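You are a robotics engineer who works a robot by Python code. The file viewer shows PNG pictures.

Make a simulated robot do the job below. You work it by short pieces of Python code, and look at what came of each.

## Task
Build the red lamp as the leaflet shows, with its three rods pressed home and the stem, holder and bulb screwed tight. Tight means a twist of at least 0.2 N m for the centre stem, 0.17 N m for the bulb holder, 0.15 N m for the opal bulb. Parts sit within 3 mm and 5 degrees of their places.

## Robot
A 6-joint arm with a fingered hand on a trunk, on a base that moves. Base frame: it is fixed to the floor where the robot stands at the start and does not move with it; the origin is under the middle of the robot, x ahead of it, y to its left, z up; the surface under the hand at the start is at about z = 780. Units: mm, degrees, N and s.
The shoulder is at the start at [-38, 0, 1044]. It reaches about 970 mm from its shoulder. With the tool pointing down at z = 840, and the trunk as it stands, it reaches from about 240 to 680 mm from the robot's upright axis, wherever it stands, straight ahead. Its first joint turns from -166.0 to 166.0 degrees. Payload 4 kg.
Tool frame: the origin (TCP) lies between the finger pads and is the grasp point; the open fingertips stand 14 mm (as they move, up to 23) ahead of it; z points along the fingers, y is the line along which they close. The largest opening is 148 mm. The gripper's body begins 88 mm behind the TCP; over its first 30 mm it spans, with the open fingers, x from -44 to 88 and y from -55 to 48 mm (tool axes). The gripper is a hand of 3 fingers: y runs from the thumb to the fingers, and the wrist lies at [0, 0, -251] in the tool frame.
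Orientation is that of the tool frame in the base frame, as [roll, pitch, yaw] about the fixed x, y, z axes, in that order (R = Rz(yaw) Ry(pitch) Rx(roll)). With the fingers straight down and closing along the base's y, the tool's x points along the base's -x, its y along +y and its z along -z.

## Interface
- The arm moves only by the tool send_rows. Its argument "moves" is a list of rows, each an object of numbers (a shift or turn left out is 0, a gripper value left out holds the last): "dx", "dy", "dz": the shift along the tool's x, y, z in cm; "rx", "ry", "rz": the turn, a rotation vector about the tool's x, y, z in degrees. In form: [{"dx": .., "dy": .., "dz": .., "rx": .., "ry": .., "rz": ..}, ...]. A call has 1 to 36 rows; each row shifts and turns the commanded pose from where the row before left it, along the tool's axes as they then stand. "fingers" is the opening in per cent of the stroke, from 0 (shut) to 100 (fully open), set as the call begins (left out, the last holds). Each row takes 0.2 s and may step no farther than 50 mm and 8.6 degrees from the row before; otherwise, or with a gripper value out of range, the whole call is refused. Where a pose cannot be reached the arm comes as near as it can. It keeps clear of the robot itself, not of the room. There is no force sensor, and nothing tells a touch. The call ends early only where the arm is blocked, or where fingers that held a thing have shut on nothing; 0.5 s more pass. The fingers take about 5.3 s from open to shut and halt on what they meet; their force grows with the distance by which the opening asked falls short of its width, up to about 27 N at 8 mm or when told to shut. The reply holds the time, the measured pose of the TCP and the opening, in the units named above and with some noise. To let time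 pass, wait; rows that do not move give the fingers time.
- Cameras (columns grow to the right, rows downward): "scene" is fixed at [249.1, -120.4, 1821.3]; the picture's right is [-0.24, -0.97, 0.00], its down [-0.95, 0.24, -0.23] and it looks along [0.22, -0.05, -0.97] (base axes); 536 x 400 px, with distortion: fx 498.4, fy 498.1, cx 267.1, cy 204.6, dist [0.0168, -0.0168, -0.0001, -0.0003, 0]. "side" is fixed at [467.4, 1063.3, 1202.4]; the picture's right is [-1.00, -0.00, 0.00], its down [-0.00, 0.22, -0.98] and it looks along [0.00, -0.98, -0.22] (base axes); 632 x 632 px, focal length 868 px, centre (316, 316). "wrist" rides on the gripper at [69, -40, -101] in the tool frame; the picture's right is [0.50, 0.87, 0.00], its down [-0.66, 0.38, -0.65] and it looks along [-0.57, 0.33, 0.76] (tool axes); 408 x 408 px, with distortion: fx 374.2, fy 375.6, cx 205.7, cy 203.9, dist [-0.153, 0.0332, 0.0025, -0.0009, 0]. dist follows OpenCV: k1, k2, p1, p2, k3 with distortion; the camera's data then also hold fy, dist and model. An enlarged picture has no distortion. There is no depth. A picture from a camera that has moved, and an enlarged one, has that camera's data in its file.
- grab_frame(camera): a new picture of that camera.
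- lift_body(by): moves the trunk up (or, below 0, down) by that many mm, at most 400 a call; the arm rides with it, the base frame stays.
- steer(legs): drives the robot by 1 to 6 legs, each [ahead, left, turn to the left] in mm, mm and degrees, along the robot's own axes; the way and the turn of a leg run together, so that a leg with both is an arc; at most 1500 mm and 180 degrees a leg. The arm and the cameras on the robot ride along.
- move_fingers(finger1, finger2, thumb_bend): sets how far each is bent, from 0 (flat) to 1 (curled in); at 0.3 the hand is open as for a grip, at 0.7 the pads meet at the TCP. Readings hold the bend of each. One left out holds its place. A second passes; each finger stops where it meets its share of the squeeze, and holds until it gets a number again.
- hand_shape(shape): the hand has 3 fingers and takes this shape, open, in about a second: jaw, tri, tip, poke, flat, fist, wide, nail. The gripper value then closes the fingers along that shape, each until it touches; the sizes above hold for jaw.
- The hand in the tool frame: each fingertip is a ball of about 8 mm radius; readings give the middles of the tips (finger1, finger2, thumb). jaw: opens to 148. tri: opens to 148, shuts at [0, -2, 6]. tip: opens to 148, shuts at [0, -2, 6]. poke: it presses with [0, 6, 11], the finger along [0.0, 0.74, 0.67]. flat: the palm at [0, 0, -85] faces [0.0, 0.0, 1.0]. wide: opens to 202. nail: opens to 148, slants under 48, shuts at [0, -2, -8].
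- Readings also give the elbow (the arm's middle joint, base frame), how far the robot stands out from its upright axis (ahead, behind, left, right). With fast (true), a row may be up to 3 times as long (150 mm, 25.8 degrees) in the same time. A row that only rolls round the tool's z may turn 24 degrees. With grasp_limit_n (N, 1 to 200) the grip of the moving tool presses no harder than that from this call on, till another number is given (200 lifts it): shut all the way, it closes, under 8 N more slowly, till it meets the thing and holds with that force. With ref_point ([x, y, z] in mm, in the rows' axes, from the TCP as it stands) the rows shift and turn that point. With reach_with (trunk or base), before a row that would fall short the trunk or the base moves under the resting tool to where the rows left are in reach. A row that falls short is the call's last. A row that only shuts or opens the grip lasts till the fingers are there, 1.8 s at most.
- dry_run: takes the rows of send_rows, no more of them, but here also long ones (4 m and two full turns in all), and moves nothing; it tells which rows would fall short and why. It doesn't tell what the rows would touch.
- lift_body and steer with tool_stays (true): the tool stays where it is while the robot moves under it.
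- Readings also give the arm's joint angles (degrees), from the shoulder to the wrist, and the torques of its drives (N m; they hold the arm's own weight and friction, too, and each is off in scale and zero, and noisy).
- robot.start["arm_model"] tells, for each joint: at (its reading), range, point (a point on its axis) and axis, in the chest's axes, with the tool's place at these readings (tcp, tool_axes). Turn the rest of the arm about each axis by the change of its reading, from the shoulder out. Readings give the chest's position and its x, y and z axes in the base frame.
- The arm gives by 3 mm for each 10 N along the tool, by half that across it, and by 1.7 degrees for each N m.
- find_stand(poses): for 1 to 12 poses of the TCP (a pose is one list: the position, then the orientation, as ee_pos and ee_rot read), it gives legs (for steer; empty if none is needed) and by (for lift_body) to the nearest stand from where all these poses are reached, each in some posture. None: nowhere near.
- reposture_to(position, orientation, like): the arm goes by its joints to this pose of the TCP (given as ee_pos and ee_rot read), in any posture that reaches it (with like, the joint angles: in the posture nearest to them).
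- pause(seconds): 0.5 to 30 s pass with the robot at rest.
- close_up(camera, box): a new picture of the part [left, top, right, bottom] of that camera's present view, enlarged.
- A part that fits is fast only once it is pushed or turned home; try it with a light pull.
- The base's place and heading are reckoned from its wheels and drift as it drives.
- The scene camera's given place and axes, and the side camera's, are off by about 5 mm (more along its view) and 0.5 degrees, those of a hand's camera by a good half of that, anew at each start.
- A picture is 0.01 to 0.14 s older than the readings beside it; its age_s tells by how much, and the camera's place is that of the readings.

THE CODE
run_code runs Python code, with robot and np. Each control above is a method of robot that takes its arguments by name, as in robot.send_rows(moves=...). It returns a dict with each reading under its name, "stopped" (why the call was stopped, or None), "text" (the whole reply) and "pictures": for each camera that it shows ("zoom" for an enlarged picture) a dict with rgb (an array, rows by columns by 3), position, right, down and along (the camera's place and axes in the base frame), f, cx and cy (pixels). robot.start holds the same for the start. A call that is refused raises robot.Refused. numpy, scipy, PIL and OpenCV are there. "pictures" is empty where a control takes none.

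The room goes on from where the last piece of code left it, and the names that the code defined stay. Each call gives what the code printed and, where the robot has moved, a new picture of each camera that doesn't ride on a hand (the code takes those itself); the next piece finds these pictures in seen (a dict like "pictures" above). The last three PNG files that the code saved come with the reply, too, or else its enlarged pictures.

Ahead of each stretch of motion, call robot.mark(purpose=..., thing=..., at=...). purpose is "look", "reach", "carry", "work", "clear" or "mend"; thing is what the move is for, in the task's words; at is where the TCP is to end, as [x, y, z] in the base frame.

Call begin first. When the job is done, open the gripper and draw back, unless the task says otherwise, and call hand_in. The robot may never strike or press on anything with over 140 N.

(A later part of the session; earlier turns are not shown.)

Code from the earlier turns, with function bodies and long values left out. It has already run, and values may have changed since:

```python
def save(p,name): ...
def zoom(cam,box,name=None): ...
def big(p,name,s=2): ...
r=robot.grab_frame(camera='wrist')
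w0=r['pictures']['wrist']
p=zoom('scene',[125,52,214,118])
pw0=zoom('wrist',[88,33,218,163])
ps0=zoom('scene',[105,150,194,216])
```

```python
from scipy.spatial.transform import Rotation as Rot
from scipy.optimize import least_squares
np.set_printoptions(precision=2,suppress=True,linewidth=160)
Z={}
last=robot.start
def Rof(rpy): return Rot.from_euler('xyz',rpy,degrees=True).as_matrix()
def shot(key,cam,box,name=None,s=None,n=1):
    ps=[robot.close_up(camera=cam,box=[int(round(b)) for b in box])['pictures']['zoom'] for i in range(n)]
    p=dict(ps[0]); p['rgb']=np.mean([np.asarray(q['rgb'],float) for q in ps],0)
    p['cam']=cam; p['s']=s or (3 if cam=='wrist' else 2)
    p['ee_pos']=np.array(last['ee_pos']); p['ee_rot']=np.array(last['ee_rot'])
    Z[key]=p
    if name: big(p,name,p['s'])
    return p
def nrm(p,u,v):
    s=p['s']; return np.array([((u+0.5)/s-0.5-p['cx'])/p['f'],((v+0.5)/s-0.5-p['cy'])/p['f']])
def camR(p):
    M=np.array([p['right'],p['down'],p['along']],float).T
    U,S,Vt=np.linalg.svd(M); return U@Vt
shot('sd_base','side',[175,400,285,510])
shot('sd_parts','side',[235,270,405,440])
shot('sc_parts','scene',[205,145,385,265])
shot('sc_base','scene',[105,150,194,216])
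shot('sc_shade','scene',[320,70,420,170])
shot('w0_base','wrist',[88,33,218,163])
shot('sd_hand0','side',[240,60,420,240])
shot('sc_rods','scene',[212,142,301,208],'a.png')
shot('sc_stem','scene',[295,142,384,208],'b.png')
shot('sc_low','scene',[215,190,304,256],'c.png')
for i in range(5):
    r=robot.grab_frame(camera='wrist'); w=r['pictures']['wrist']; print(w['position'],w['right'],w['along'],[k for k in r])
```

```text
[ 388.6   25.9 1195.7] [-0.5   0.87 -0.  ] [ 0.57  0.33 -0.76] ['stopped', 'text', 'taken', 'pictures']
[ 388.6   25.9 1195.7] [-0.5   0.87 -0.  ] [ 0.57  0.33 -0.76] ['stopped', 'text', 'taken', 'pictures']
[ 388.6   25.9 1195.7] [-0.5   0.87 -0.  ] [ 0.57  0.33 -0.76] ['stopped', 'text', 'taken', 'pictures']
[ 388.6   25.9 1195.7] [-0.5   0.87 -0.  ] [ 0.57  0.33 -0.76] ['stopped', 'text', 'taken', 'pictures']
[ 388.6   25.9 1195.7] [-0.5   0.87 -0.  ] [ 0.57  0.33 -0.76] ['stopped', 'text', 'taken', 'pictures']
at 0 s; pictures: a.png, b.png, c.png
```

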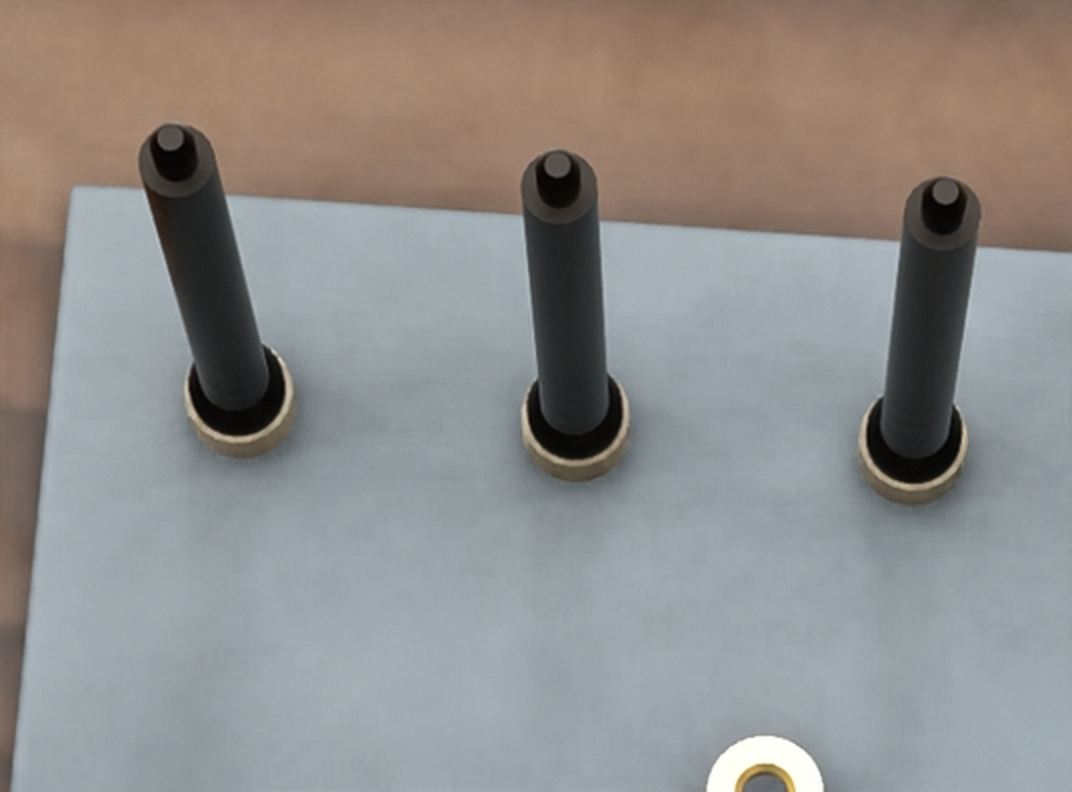

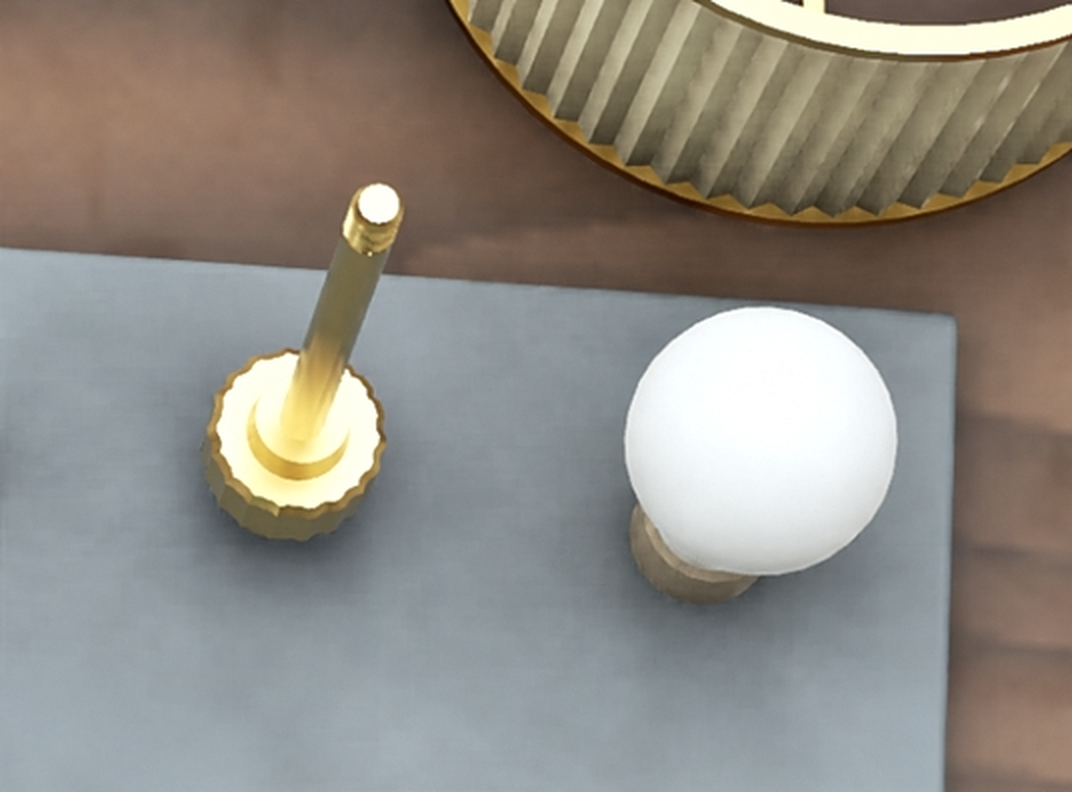

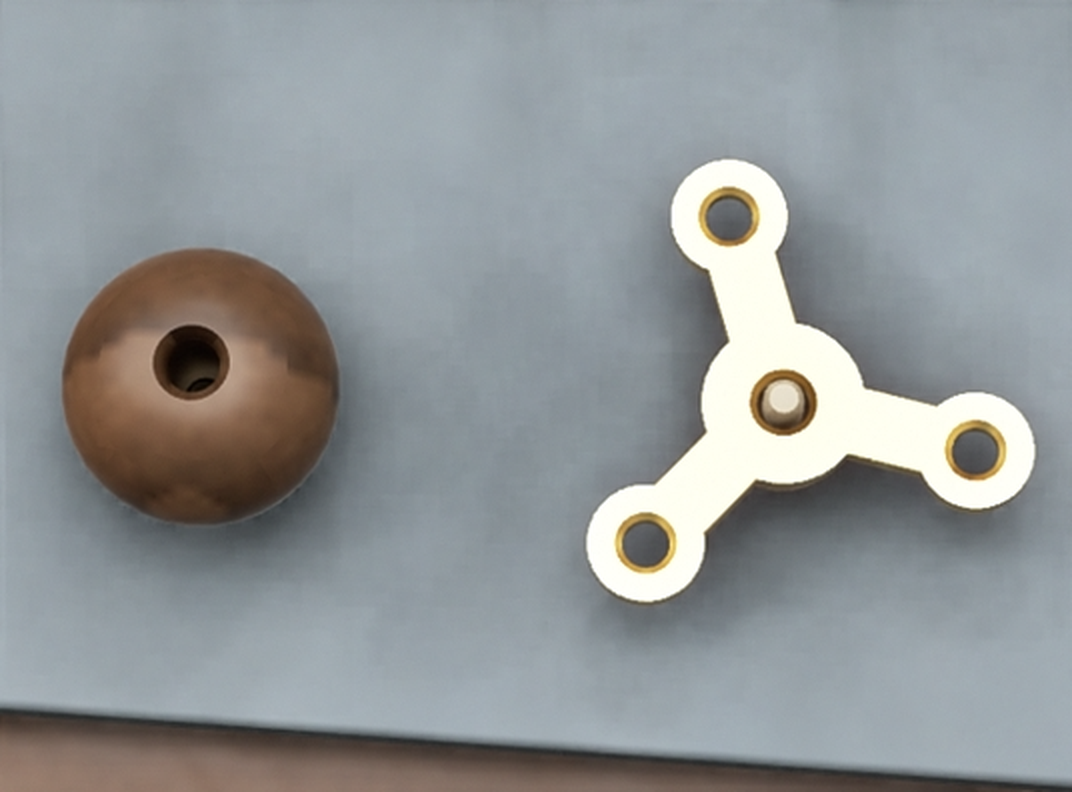

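```python
OBS=[]
def ob(key,**pts):
    for n,uv in pts.items():
        OBS[:]=[o for o in OBS if not(o[0]==key and o[1]==n)]
        OBS.append((key,n,uv[0],uv[1],uv[2] if len(uv)>2 else 1.5))
ob('sd_base',stud=(648,371),sA=(326,379),sB=(832,284),sC=(784,482))
ob('sc_base',stud=(452,362),sA=(417,180),sB=(641,416))
ob('w0_base',stud=(584,742),sA=(476,950),sB=(413,503),sC=(864,737))
ob('sc_rods',r1=(170,138),r2=(557,164),r3=(945,191))
ob('sd_parts',r1=(188,296),r2=(303,233),r3=(409,175),stem=(513,80),bulb=(645,439),ball=(737,989),ballh=(737,875),pA=(692,847),pB=(933,802),pC=(955,891),pM=(860,846),hold=(1032,565))
ob('sc_stem',stem=(378,203),bulb=(761,441))
ob('sc_low',ball=(201,386),ballh=(191,362),pA=(729,216),pB=(976,450),pC=(645,543),pM=(783,402))
ob('sc_parts',hold=(791,529))
CAL={'scene':np.zeros(6),'side':np.zeros(6),'wrist':np.zeros(6)}
def pose(p,cal=None):
    c=(cal or CAL)[p['cam']]; R=camR(p)
    return np.array(p['position'],float)+R@c[:3], R@Rot.from_rotvec(np.radians(c[3:])).as_matrix()
def ray(p,u,v):
    if isinstance(p,str): p=Z[p]
    o,R=pose(p); d=R@np.append(nrm(p,u,v),1); return o,d/np.linalg.norm(d)
def proj(p,X,cal=None):
    if isinstance(p,str): p=Z[p]
    o,R=pose(p,cal); q=(np.asarray(X,float)-o)@R; s=p['s']
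    return np.stack([(q[...,0]/q[...,2]*p['f']+p['cx']+.5)*s-.5,(q[...,1]/q[...,2]*p['f']+p['cy']+.5)*s-.5],-1)
def tri(rays):
    A=np.zeros((3,3));b=np.zeros(3)
    for o,d in rays:
        M=np.eye(3)-np.outer(d,d);A+=M;b+=M@o
    X=np.linalg.solve(A,b)
    return X,[float(np.linalg.norm(np.cross(X-o,d))) for o,d in rays]
def atz(p,u,v,z):
    o,d=ray(p,u,v); return o+d*(z-o[2])/d[2]
def aty(p,u,v,y):
    o,d=ray(p,u,v); return o+d*(y-o[1])/d[1]
names=sorted(set(o[1] for o in OBS))
for n in names:
    X,e=tri([ray(o[0],o[2],o[3]) for o in OBS if o[1]==n]); print(n,X,np.array(e))
```

```text
ball [451.71 -96.41 817.26] [4.37 4.37]
ballh [451.65 -96.27 839.71] [4.2 4.2]
bulb [ 468.27 -363.85  859.38] [4.04 4.04]
hold [ 384.45 -299.25  846.59] [4.41 4.41]
pA [ 459.21 -191.56  815.78] [4.24 4.24]
pB [ 409.11 -222.36  815.95] [4.36 4.36]
pC [ 407.35 -163.57  815.23] [4.31 4.31]
pM [ 425.24 -192.46  815.68] [4.35 4.35]
r1 [ 554.03 -119.08  946.05] [3.63 3.63]
r2 [ 535.38 -175.78  946.34] [3.71 3.71]
r3 [ 516.59 -232.43  946.68] [3.77 3.77]
sA [612.31  61.49 830.7 ] [2.79 4.78 2.3 ]
sB [561.36  32.39 831.1 ] [3.28 4.75 1.94]
sC [559.11  91.53 830.62] [0.93 0.93]
stem [ 496.42 -293.8   955.16] [3.77 3.77]
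stud [578.38  61.57 831.9 ] [3.16 4.67 1.82]
at 0 s; pictures: none, as the robot has not moved
```

```python
AX=[]   # (key,u,v,sigma): pixel lies on tool axis
TP=[]   # (key,u,v,tool xyz,sigma)
LEVEL=[['sA','sB','sC'],['pA','pB','pC','pM'],['r1','r2','r3']]
VERT=[('ball','ballh')]
AX+= [('sd_hand0',658,25,3),('sd_hand0',657.5,80,3)]
P={}
def bundle(verbose=True):
    global P
    cnt={}
    for o in OBS: cnt[o[1]]=cnt.get(o[1],0)+1
    names=sorted(n for n in cnt if cnt[n]>1)
    X0=[P[n] if n in P else tri([ray(o[0],o[2],o[3]) for o in OBS if o[1]==n])[0] for n in names]
    cams=['scene','side','wrist']
    def unpack(x): return {c:x[6*i:6*i+6] for i,c in enumerate(cams)},{n:x[18+3*i:21+3*i] for i,n in enumerate(names)}
    def res(x,show=False):
        cal,Q=unpack(x); r=[]
        r+=list(cal['scene']/[4,4,7,.4,.4,.4])+list(cal['side']/[4,4,7,.4,.4,.4])+list(cal['wrist']/[2,2,3,.25,.25,.25])
        for k,n,u,v,s in OBS:
            if n in Q:
                e=proj(Z[k],Q[n],cal)-[u,v]; r+=list(e/s)
                if show and np.abs(e/s).max()>2: print('  res',k,n,e)
        for k,u,v,s in AX:
            p=Z[k];R=Rof(p['ee_rot']);a,b=proj(p,[p['ee_pos'],p['ee_pos']-200*R[:,2]],cal)
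            t=(b-a)/np.linalg.norm(b-a); e=t[0]*(v-a[1])-t[1]*(u-a[0]); r.append(e/s)
            if show: print('  ax',k,round(e,1))
        for k,u,v,xt,s in TP:
            p=Z[k];e=proj(p,p['ee_pos']+Rof(p['ee_rot'])@np.array(xt),cal)-[u,v]; r+=list(e/s)
            if show: print('  tp',k,e)
        for g in LEVEL:
            zz=np.array([Q[n][2] for n in g if n in Q]); r+=list((zz-zz.mean())/.1)
        for a,b in VERT: r+=list((Q[a][:2]-Q[b][:2])/.3)
        r+=list(((Q['sA']+Q['sB']+Q['sC'])[:2]/3-Q['stud'][:2])/.1)
        return np.array(r)
    s=least_squares(res,np.concatenate([CAL[c] for c in cams]+X0),loss='soft_l1',f_scale=2)
    cal,P=unpack(s.x); CAL.update(cal)
    if verbose:
        res(s.x,True); print('cost',s.cost,CAL)
        for n in P: print(n,P[n])
bundle()
def mmpp(k,X):
    p=Z[k];o,R=pose(p);return ((np.asarray(X)-o)@R)[2]/p['f']/p['s']
def zat(k,v,X):
    zs=np.linspace(700,1300,6001); uv=proj(k,np.c_[np.full_like(zs,X[0]),np.full_like(zs,X[1]),zs]); return round(float(zs[np.argmin(abs(uv[:,1]-v))]),1)
k='sd_parts'
print('stem shaft',36*mmpp(k,P['stem']),'knurl',139*mmpp(k,P['stem']-[0,0,140]),'foot',100*mmpp(k,P['stem']-[0,0,150]),[zat(k,v,P['stem']) for v in (80,137,617,655,725,791)])
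print('rod',61*mmpp(k,P['r1']),35*mmpp(k,P['r1']),[zat(k,v,P['r1']) for v in (296,353,970,985,1005,1058)])
print('ball',253*mmpp(k,P['ball']),'bulb',197*mmpp(k,P['bulb']),[zat(k,v,P['bulb']) for v in (341,636,702)])
print('holder',160*mmpp(k,P['hold']),239*mmpp(k,P['hold']),108*mmpp(k,P['hold']),[zat(k,v,P['hold']) for v in (565,582,680,695,787)])
k='sd_base'
print('stud',56*mmpp(k,P['stud']),[zat(k,v,P['stud']) for v in (371,479)],'sock',185*mmpp(k,P['sC']),115*mmpp(k,P['sC']))
for uv in [(480,456),(390,456),(571,456),(415,456),(546,456),(272,333),(703,348),(479,575)]: print(atz('sc_shade',*uv,785))
for zz in (865,870,875):print([atz('sc_shade',*uv,zz) for uv in [(545,328),(248,328),(843,328)]])
```

```text
ax sd_hand0 0.0
  ax sd_hand0 -0.2
cost 1.9789580706585692 {'scene': array([ 0.15,  1.64,  1.32, -0.18, -0.04, -0.11]), 'side': array([-1.77,  1.5 ,  0.96, -0.29, -0.17, -0.07]), 'wrist': array([ 0.25, -0.03, -1.85, -0.02,  0.02, -0.02])}
ball [452.87 -95.01 808.89]
ballh [452.86 -94.95 831.35]
bulb [ 470.47 -364.77  849.04]
hold [ 385.98 -299.82  836.95]
pA [ 460.7  -190.87  806.63]
pB [ 410.47 -222.14  806.64]
pC [ 408.49 -162.84  806.62]
pM [ 426.58 -191.91  806.63]
r1 [ 556.02 -117.46  937.34]
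r2 [ 537.51 -174.72  937.33]
r3 [ 518.84 -231.98  937.33]
sA [614.28  63.34 823.51]
sB [563.08  33.75 823.52]
sC [563.01  92.81 823.52]
stem [ 498.81 -294.07  945.41]
stud [580.13  63.31 824.56]
stem shaft 7.69382196868693 knurl 30.383978887460728 foot 21.89378118302688 [945.4, 933.0, 826.5, 817.9, 802.0, 786.9]
rod 11.431791150308516 6.559224430504886 [937.4, 926.4, 804.8, 801.8, 797.7, 787.0]
ball 47.65700152844757 bulb 44.85869017212753 [872.0, 802.5, 786.8]
holder 34.91642372174918 52.156407934362846 23.5685860121807 [836.9, 833.1, 810.9, 807.5, 786.4]
stud 5.945287727048153 [824.5, 812.4] sock 19.109628123811177 11.87895802290965
[ 595.12 -423.34  785.  ]
[ 601.13 -398.99  785.  ]
[ 589.03 -447.95  785.  ]
[ 599.46 -405.76  785.  ]
[ 590.7  -441.19  785.  ]
[ 644.38 -376.98  785.  ]
[ 611.04 -493.11  785.  ]
[ 561.56 -413.22  785.  ]
[array([ 598.08, -426.17,  865.  ]), array([ 616.55, -351.47,  865.  ]), array([ 579.56, -501.11,  865.  ])]
[array([ 596.25, -424.56,  870.  ]), array([ 614.62, -350.26,  870.  ]), array([ 577.82, -499.12,  870.  ])]
[array([ 594.41, -422.96,  875.  ]), array([ 612.69, -349.05,  875.  ]), array([ 576.08, -497.12,  875.  ])]
at 0 s; pictures: none, as the robot has not moved
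```

```python
TP+=[('sd_hand0',197,1136,(-71.3,41.2,6),6),('sd_hand0',1112,1139,(71.3,41.2,6),6),('sd_hand0',645,1055,(0,-82.4,6),6)]
bundle()
def Rd(yaw): return Rof([180,0,yaw])
CMD={'p':np.array([457.6,65.7,1094.7]),'R':Rd(180)}
def plan(wps,v=35,w=8.0,rad=40,ease=True,nmin=1,start=None):
    """wps: list of (pos,R or yaw). Rounded corners, eased speed. returns rows, final pose"""
    st=start or CMD
    ps=[st['p']]+[np.array(a,float) for a,b in wps]
    Rs=[st['R']]
    for a,b in wps: Rs.append(Rs[-1] if b is None else (Rd(b) if np.isscalar(b) else b))
    rv=[Rot.from_matrix(Rs[i].T@Rs[i+1]).as_rotvec() for i in range(len(wps))]
    L=np.array([max(np.linalg.norm(ps[i+1]-ps[i])/v,np.degrees(np.linalg.norm(rv[i]))/w,1e-6) for i in range(len(wps))])
    T=np.r_[0,np.cumsum(L)]
    b=[0]+[min(rad/v,L[i]/2,L[i+1]/2) for i in range(len(L)-1)]+[0]
    def ramp(x,h): return max(x,0) if (h==0 or abs(x)>=h) else (x+h)**2/(4*h)
    def at(t):
        p=ps[0].copy();R=Rs[0]
        for i in range(len(L)):
            f=(ramp(t-T[i],b[i])-ramp(t-T[i+1],b[i+1]))/L[i]
            p=p+f*(ps[i+1]-ps[i]);R=R@Rot.from_rotvec(f*rv[i]).as_matrix()
        return p,R
    n=max(nmin,1)
    while True:
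        wt=np.array([min(1,(i+.8)/2.5,(n-i-.4)/3) for i in range(n)]) if ease else np.ones(n)
        if wt.sum()>=T[-1]-1e-9: break
        n+=1
    ts=np.cumsum(wt)/wt.sum()*T[-1]
    rows=[];p,R=ps[0],Rs[0]
    for t in ts:
        q,S=at(t); d=R.T@(q-p)/10; a=np.degrees(Rot.from_matrix(R.T@S).as_rotvec())
        rows.append(dict(zip(['dx','dy','dz','rx','ry','rz'],[round(float(x),5) for x in np.r_[d,a]])));p,R=q,S
    return rows
def advance(rows):
    for r in rows:
        CMD['p']=CMD['p']+CMD['R']@np.array([r.get(k,0) for k in('dx','dy','dz')])*10
        CMD['R']=CMD['R']@Rot.from_rotvec(np.radians([r.get(k,0) for k in('rx','ry','rz')])).as_matrix()
LOG=[]
def rep(r):
    global last
    last=r;LOG.append({k:v for k,v in r.items() if k!='pictures'})
    print('t',r['time'],'stop',r['stopped'],'pos',np.array(r['ee_pos']),'err',np.array(r['ee_pos'])-CMD['p'],'rot',r['ee_rot'],'cmdyaw %.1f'%Rot.from_matrix(CMD['R']).as_euler('xyz',degrees=True)[2],'open',r['opening'])
    print('   q',r['joint angles'],'tq',r['joint torques'],'\n   tips',np.array(r['fingertips']).tolist())
def send(rows,**kw):
    r=robot.send_rows(moves=rows,**kw); advance(rows); rep(r); return r
def go(wps,v=35,w=8.0,rad=40,ease=True,nmin=1,**kw): return send(plan(wps,v,w,rad,ease,nmin),**kw)
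rows=plan([([499,-270,1050],180),([499,-294,985],180)])
print(len(rows)); print(robot.dry_run(moves=rows)['text'])
for q in ([595,-423,870,180,0,180],[580,63,1180,180,0,180],[614,63,1060,180,0,180],[499,-294,900,180,0,180]):
    print(q,robot.find_stand(poses=[q])['text'])
```

```text
ax sd_hand0 0.3
  ax sd_hand0 0.1
  tp sd_hand0 [2.04 0.16]
  tp sd_hand0 [-2.06 -0.69]
  tp sd_hand0 [ 2.13 -0.87]
cost 2.5172327877546428 {'scene': array([-0.11,  1.18,  1.14, -0.21, -0.03, -0.1 ]), 'side': array([-2.08, -0.26,  3.67, -0.26, -0.14, -0.11]), 'wrist': array([ 0.17,  0.3 , -2.76, -0.06,  0.01, -0.03])}
ball [452.39 -94.95 811.71]
ballh [452.38 -94.89 834.1 ]
bulb [ 469.88 -363.98  851.86]
hold [ 385.62 -299.19  839.82]
pA [ 460.16 -190.55  809.52]
pB [ 410.06 -221.74  809.53]
pC [ 408.1  -162.59  809.5 ]
pM [ 426.13 -191.59  809.52]
r1 [ 555.34 -117.35  939.74]
r2 [ 536.86 -174.46  939.74]
r3 [ 518.23 -231.58  939.74]
sA [613.41  62.99 826.12]
sB [562.36  33.5  826.15]
sC [562.32  92.33 826.14]
stem [ 498.22 -293.49  947.88]
stud [579.37  62.95 827.18]
15
every row is in reach
fingertips at the last pose, as now bent (base frame): [[427.0, -253.0, 978.0], [569.0, -253.0, 978.0], [498.0, -376.0, 978.0]]
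[595, -423, 870, 180, 0, 180] legs: [[150.0, -75.0, 0.0]]
by: 100.0
[580, 63, 1180, 180, 0, 180] legs: [[150.0, 0.0, 0.0]]
by: 100.0
[614, 63, 1060, 180, 0, 180] legs: [[150.0, 0.0, 0.0]]
by: 0.0
[499, -294, 900, 180, 0, 180] legs: [[75.0, 0.0, 0.0]]
by: 0.0
at 0 s; pictures: scene, side
```

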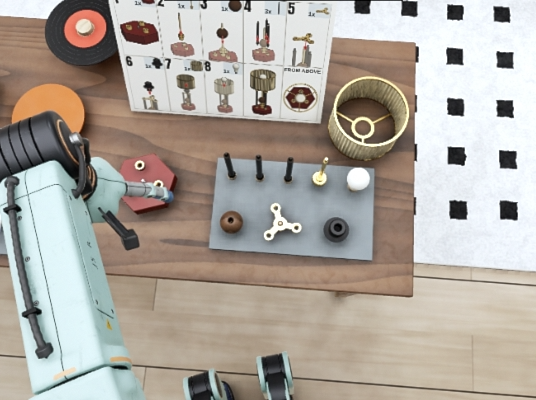

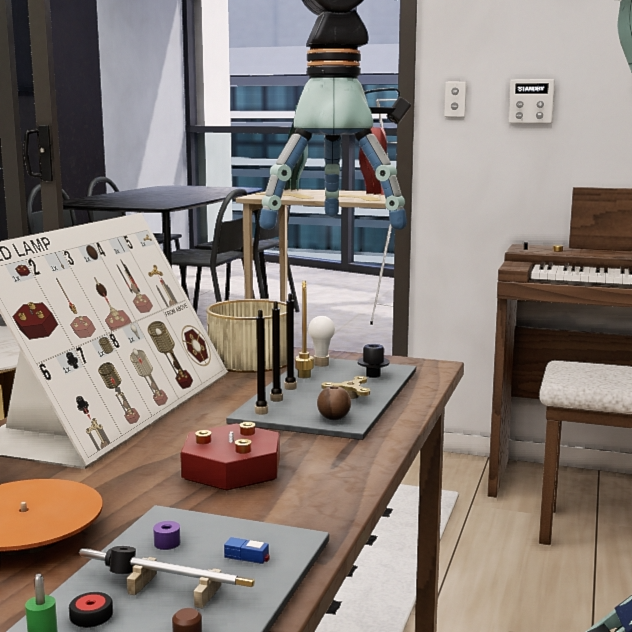

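```python
shot('sc_all','scene',[0,0,536,400],'a.png'); shot('sd_all','side',[0,0,632,632],'b.png')
for uv in [(0,536),(400,560),(826,592)]: print('edge',atz('sc_all',*uv,780))
for uv in [(550,710),(400,742)]: print('wheel',atz('sc_all',*uv,100),atz('sc_all',*uv,400))
print('leg',atz('sc_all',690,592,0),atz('sc_all',690,592,300))
print(robot.find_stand(poses=[[595,-423,870,180,0,180],[580,63,1170,180,0,180],[452,-95,820,180,0,180],[386,-299,830,180,0,180],[426,-192,815,180,0,180]])['text'])
```

```text
edge [475.5  400.67 780.  ]
edge [350.53  -1.06 780.  ]
edge [ 212.62 -422.19  780.  ]
wheel [ 114.98 -113.96  100.  ] [ 138.22 -115.03  400.  ]
wheel [125.35 139.7  100.  ] [146.78  94.38 400.  ]
leg [ 245.02 -409.65    0.  ] [ 245.55 -361.92  300.  ]
legs: [[150.0, -75.0, 0.0]]
by: 100.0
at 0 s; pictures: scene, side, a.png, b.png
```

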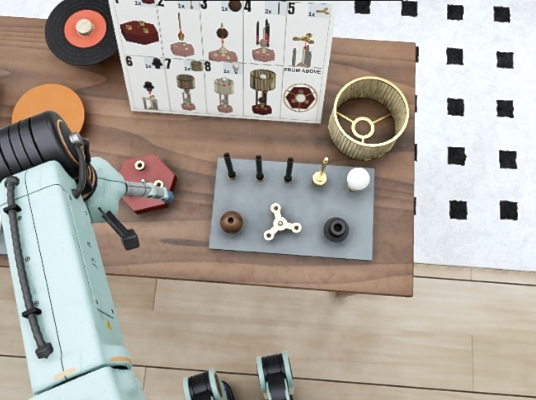

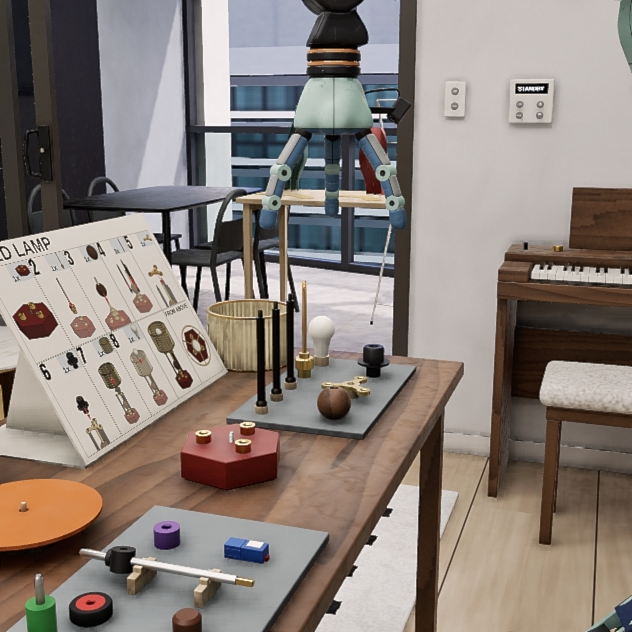

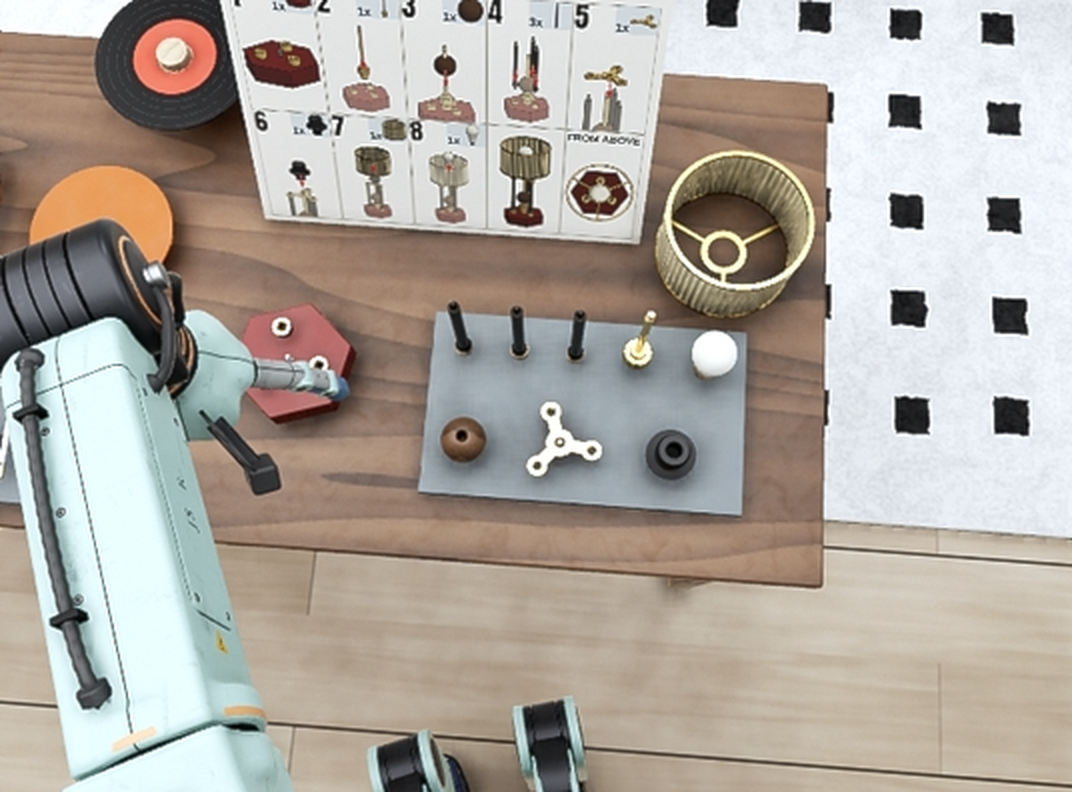

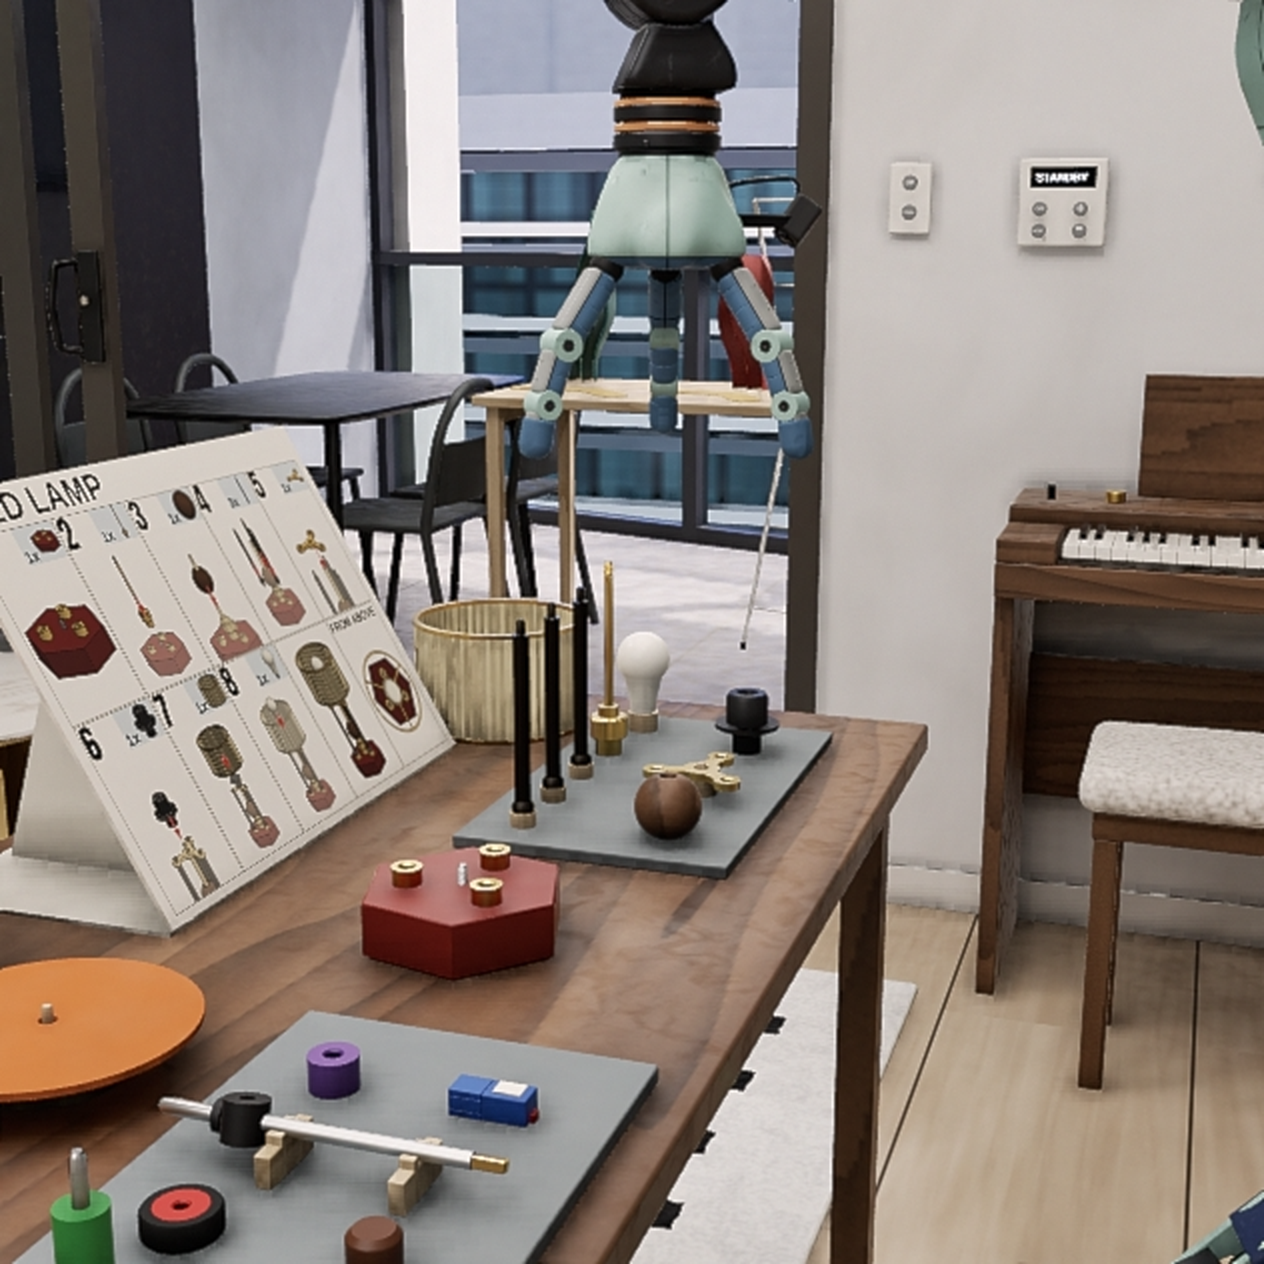

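```python
def dry(p,yaw,shift=(0,0,0)):
    d=CMD['R'].T@(np.array(p,float)-shift-CMD['p'])/10
    a=np.degrees(Rot.from_matrix(CMD['R'].T@(Rd(yaw) if np.isscalar(yaw) else yaw)).as_rotvec())
    return robot.dry_run(moves=[dict(zip(['dx','dy','dz','rx','ry','rz'],map(float,np.r_[d,a])))])
for sh in [(140,0,0),(110,0,0)]:
  for p in ([595,-423,865],[595,-423,1080],[580,63,1190],[614,63,1060],[452,-95,815],[386,-299,830],[426,-192,812],[470,-364,855],[580,63,850],[426,-192,1030],[452,-95,1040]):
    print(sh,p,dry(p,180,sh)['text'].split('fingertips')[0].strip())
```

```text
(140, 0, 0) [595, -423, 865] every row is in reach
(140, 0, 0) [595, -423, 1080] every row is in reach
(140, 0, 0) [580, 63, 1190] every row is in reach
(140, 0, 0) [614, 63, 1060] every row is in reach
(140, 0, 0) [452, -95, 815] every row is in reach
(140, 0, 0) [386, -299, 830] every row is in reach
(140, 0, 0) [426, -192, 812] every row is in reach
(140, 0, 0) [470, -364, 855] every row is in reach
(140, 0, 0) [580, 63, 850] every row is in reach
(140, 0, 0) [426, -192, 1030] every row is in reach
(140, 0, 0) [452, -95, 1040] every row is in reach
(110, 0, 0) [595, -423, 865] every row is in reach
(110, 0, 0) [595, -423, 1080] would fall short: row 1 (row 1: the arm is stretched; short by 8.0 mm and 0.0 degrees; the last pose is in reach with the trunk moved by 50.0 mm; with reach_with the robot looks for a place from which the rows are in reach)
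(110, 0, 0) [580, 63, 1190] every row is in reach
(110, 0, 0) [614, 63, 1060] every row is in reach
(110, 0, 0) [452, -95, 815] every row is in reach
(110, 0, 0) [386, -299, 830] every row is in reach
(110, 0, 0) [426, -192, 812] every row is in reach
(110, 0, 0) [470, -364, 855] every row is in reach
(110, 0, 0) [580, 63, 850] every row is in reach
(110, 0, 0) [426, -192, 1030] every row is in reach
(110, 0, 0) [452, -95, 1040] every row is in reach
at 0 s; pictures: scene, side
```

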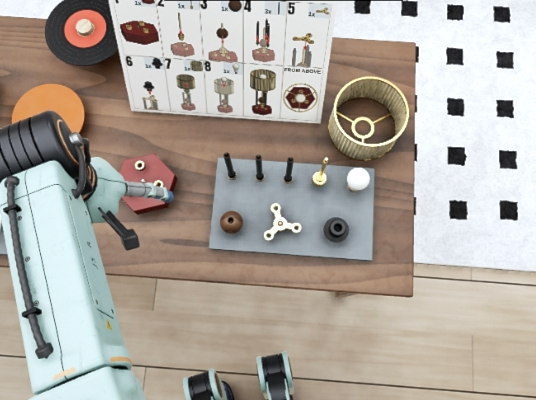

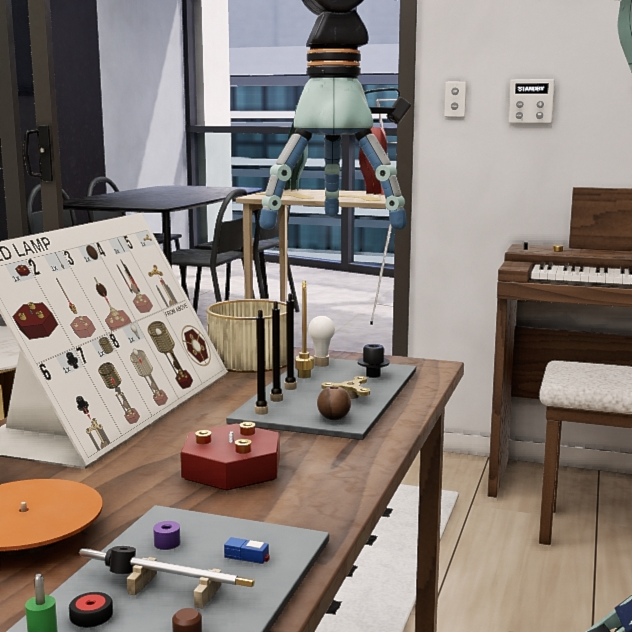

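```python
robot.mark(purpose='reach',thing='centre stem',at=[498,-293,915])
r=robot.steer(legs=[[140,0,0]]); print(r['text']); last=r
w=robot.grab_frame(camera='wrist')['pictures']['wrist']; print(w['position'],np.array([w['right'],w['down'],w['along']]).tolist())
print(r['pictures'].keys())
```

```text
time: 1.6
ee_pos: [592.2, 68.9, 1093.7]
ee_rot: [180.0, -0.1, -179.7]
opening: 147.9
shape: jaw
bend: [0.3, 0.3, 0.3]
fingertips: [[71.1, 41.5, 5.7], [-71.8, 41.3, 6.3], [-0.1, -82.8, 5.8]]
joint angles: [-8.7, 7.9, 0.0, 85.0, -1.6, 76.7, -81.1]
joint torques: [0.43, -14.49, -0.42, -8.09, -0.1, 0.03, -0.09]
elbow: [252.8, 12.7, 1387.2]
trunk travel left (down, up): [-195.0, 122.0]
robot x, y, heading: [135.5, -0.4, -0.1]
stands out: [540.0, 309.0, 360.0, 260.0]
chest position: [70.3, 0.9, 1049.5]
chest axes: [[0.9835, 0.0046, -0.1811], [-0.0047, 1.0, 0.0], [0.1811, 0.0008, 0.9835]]
[ 524.4   27.9 1196.4] [[-0.5043, 0.8635, 0.0009], [0.6536, 0.3811, 0.6538], [0.5643, 0.3304, -0.7566]]
dict_keys([])
at 2 s; pictures: scene, side
```

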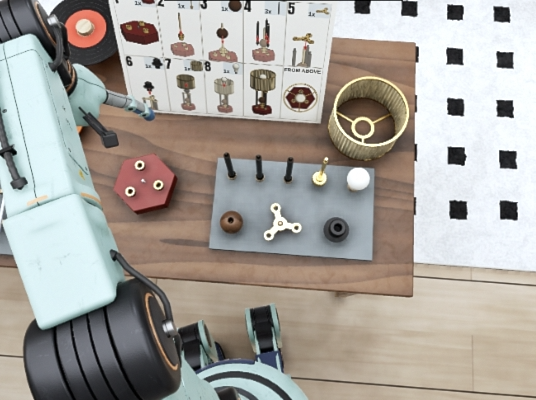

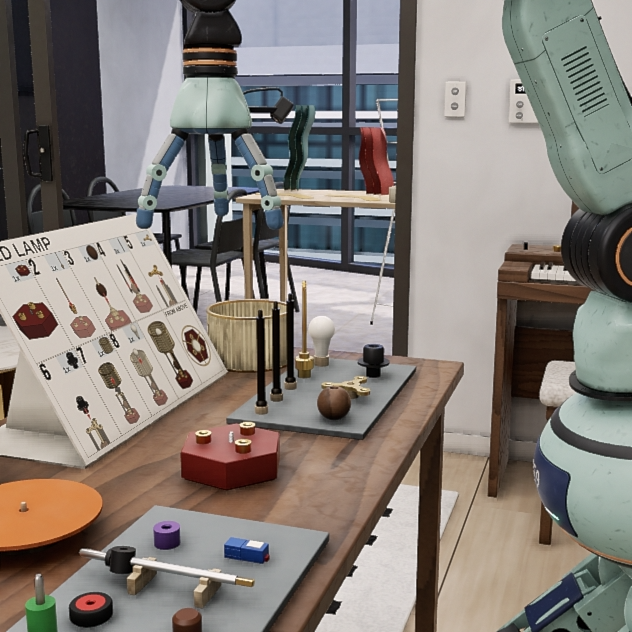

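```python
shot('sc_base1','scene',[103,151,192,217],'a.png',n=3)
shot('sd_hand1','side',[120,55,300,235],'b.png')
shot('sd_shade','side',[200,280,305,385],'c.png')
```

```text
at 2 s; pictures: a.png, b.png, c.png
```

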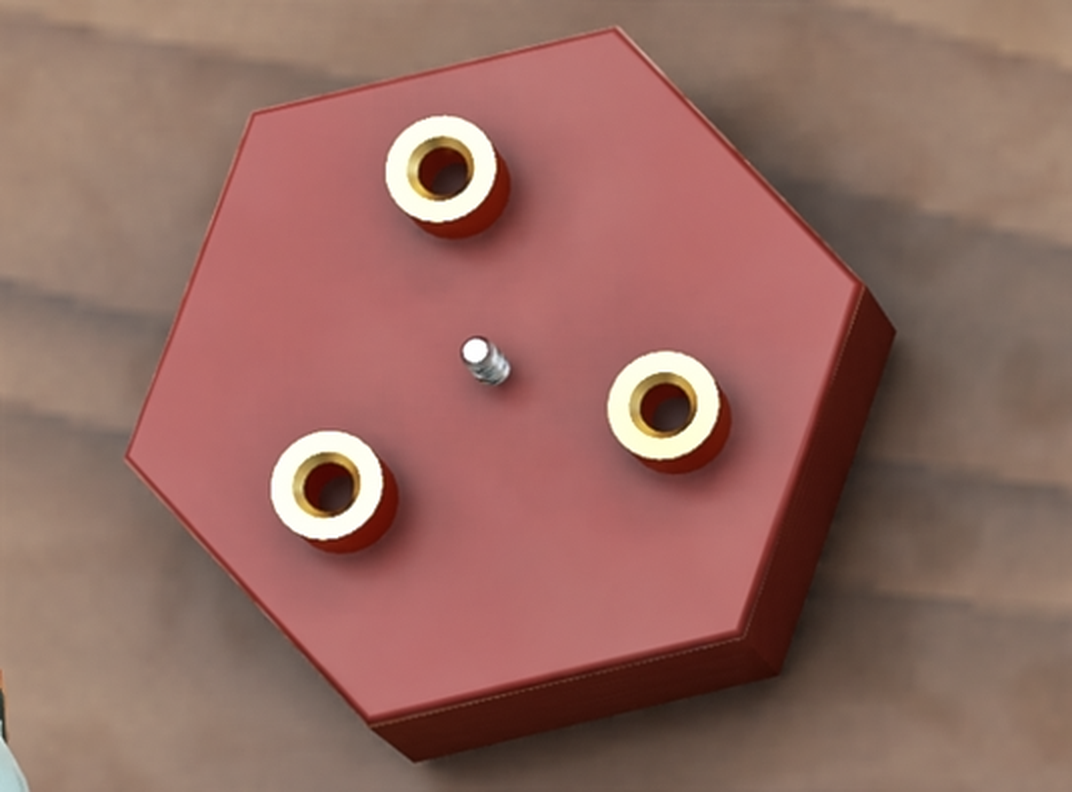

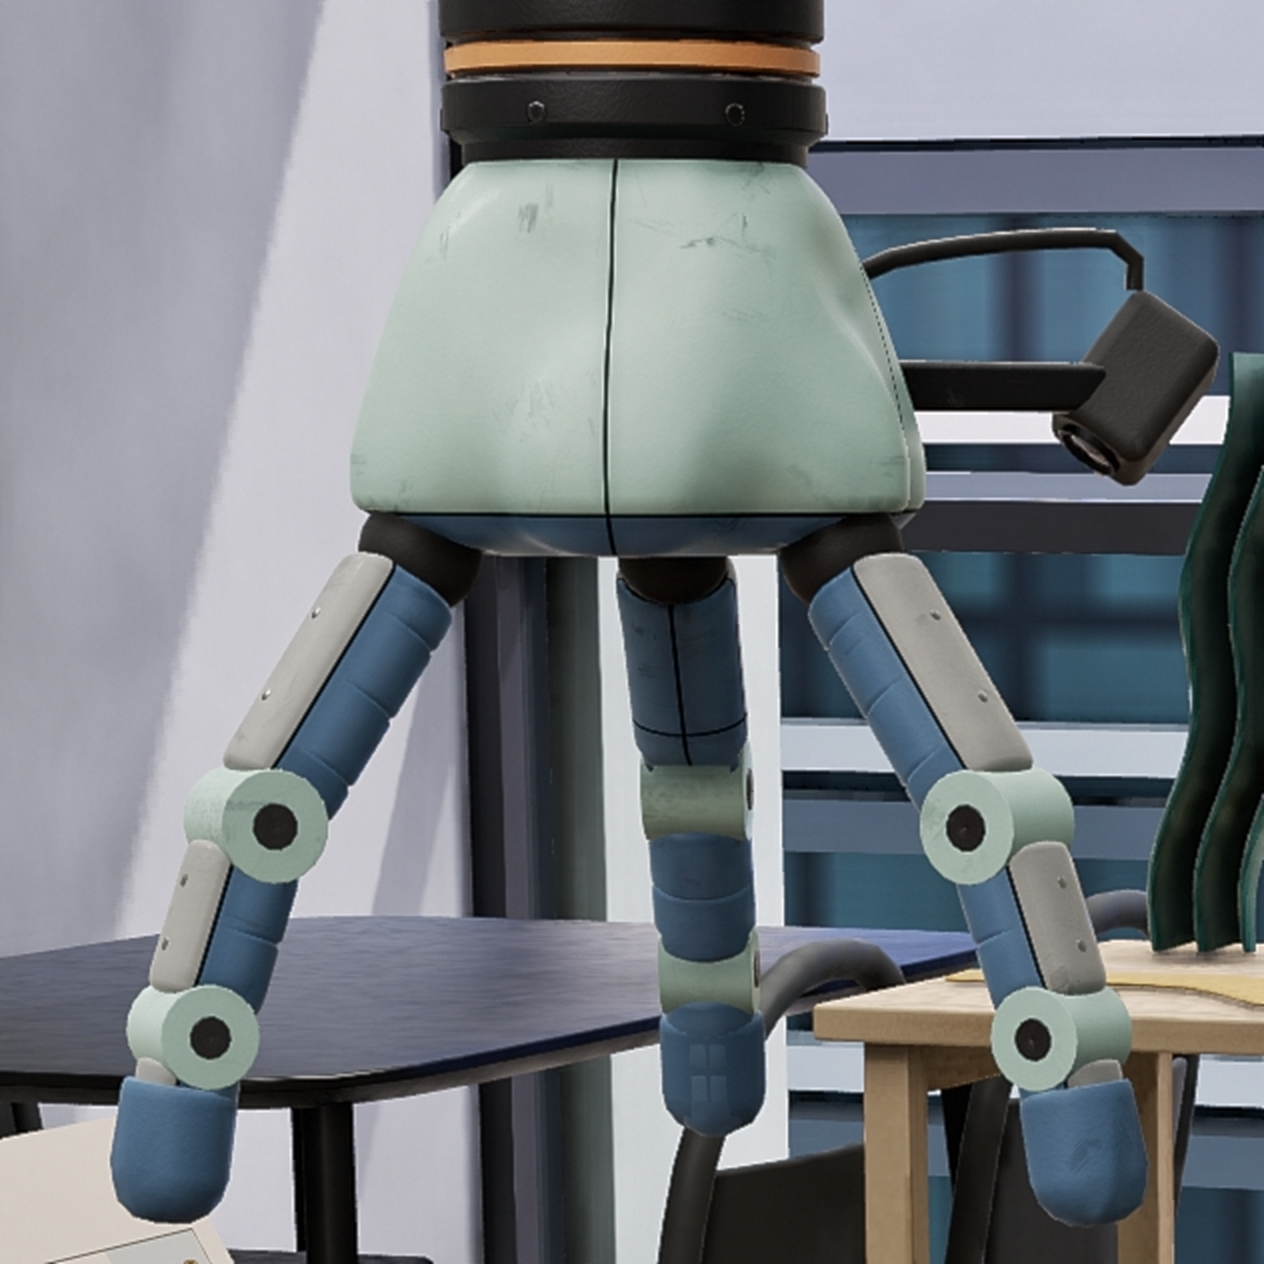

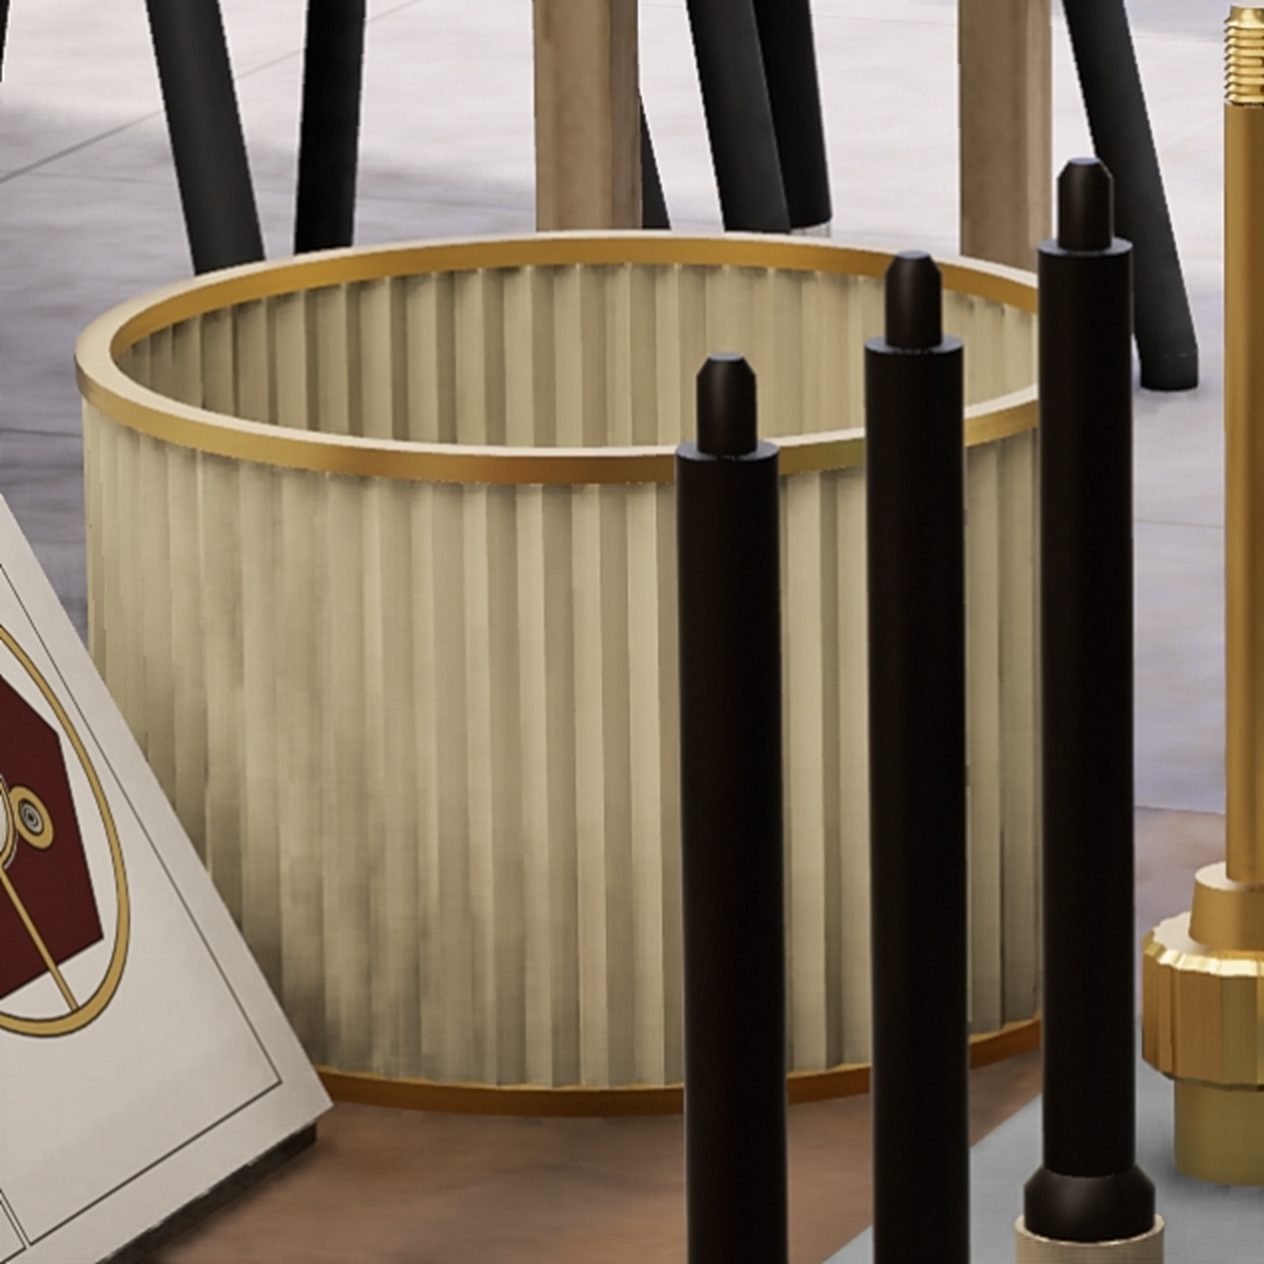

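```python
ob('sc_base1',sA=(441,168),sB=(664,405),sC=(327,485),stud=(476,350))
print(aty('sd_hand1',632,58,68),aty('sd_hand0',658,25,65.7))
CMD['p']=np.array([593.3,68.2,1094.9]);CMD['R']=Rd(180.28)
robot.mark(purpose='reach',thing='centre stem',at=[498,-293,915])
r=go([([500,-285,1040],180),([498.2,-293.5,982],180)],v=27,fingers=20)
print(r['pictures'].keys())
def wtcp():
    w=robot.grab_frame(camera='wrist')['pictures']['wrist']
    Rw=camR(w)@camR(w0).T@Rd(180)
    return w['position']-Rw@np.array([69.2,-40,-101]),Rot.from_matrix(Rw).as_euler('xyz',degrees=True)
print(wtcp())
shot('w1_all','wrist',[0,0,408,408],'a.png')
shot('sd_hand2','side',[240,150,370,290],'b.png')
```

```text
[ 593.5    68.   1258.57] [ 457.47   65.7  1258.48]
t 5.8 stop None pos [ 498.6 -295.2  982. ] err [ 0.4 -1.7  0. ] rot [179.9, -0.1, -179.7] cmdyaw 180.0 open 30.6
   q [39.7, 14.4, 0.0, 97.9, 7.7, 59.9, -133.2] tq [1.69, -15.51, 0.6, -6.66, -0.06, -0.18, 0.08] 
   tips [[19.9, 10.9, 5.6], [-20.3, 10.3, 5.6], [-0.2, -23.2, 5.7]]
dict_keys([])
(array([ 498.89, -294.87,  982.28]), array([-179.96,   -0.08, -179.75]))
at 6 s; pictures: scene, side, a.png, b.png
```

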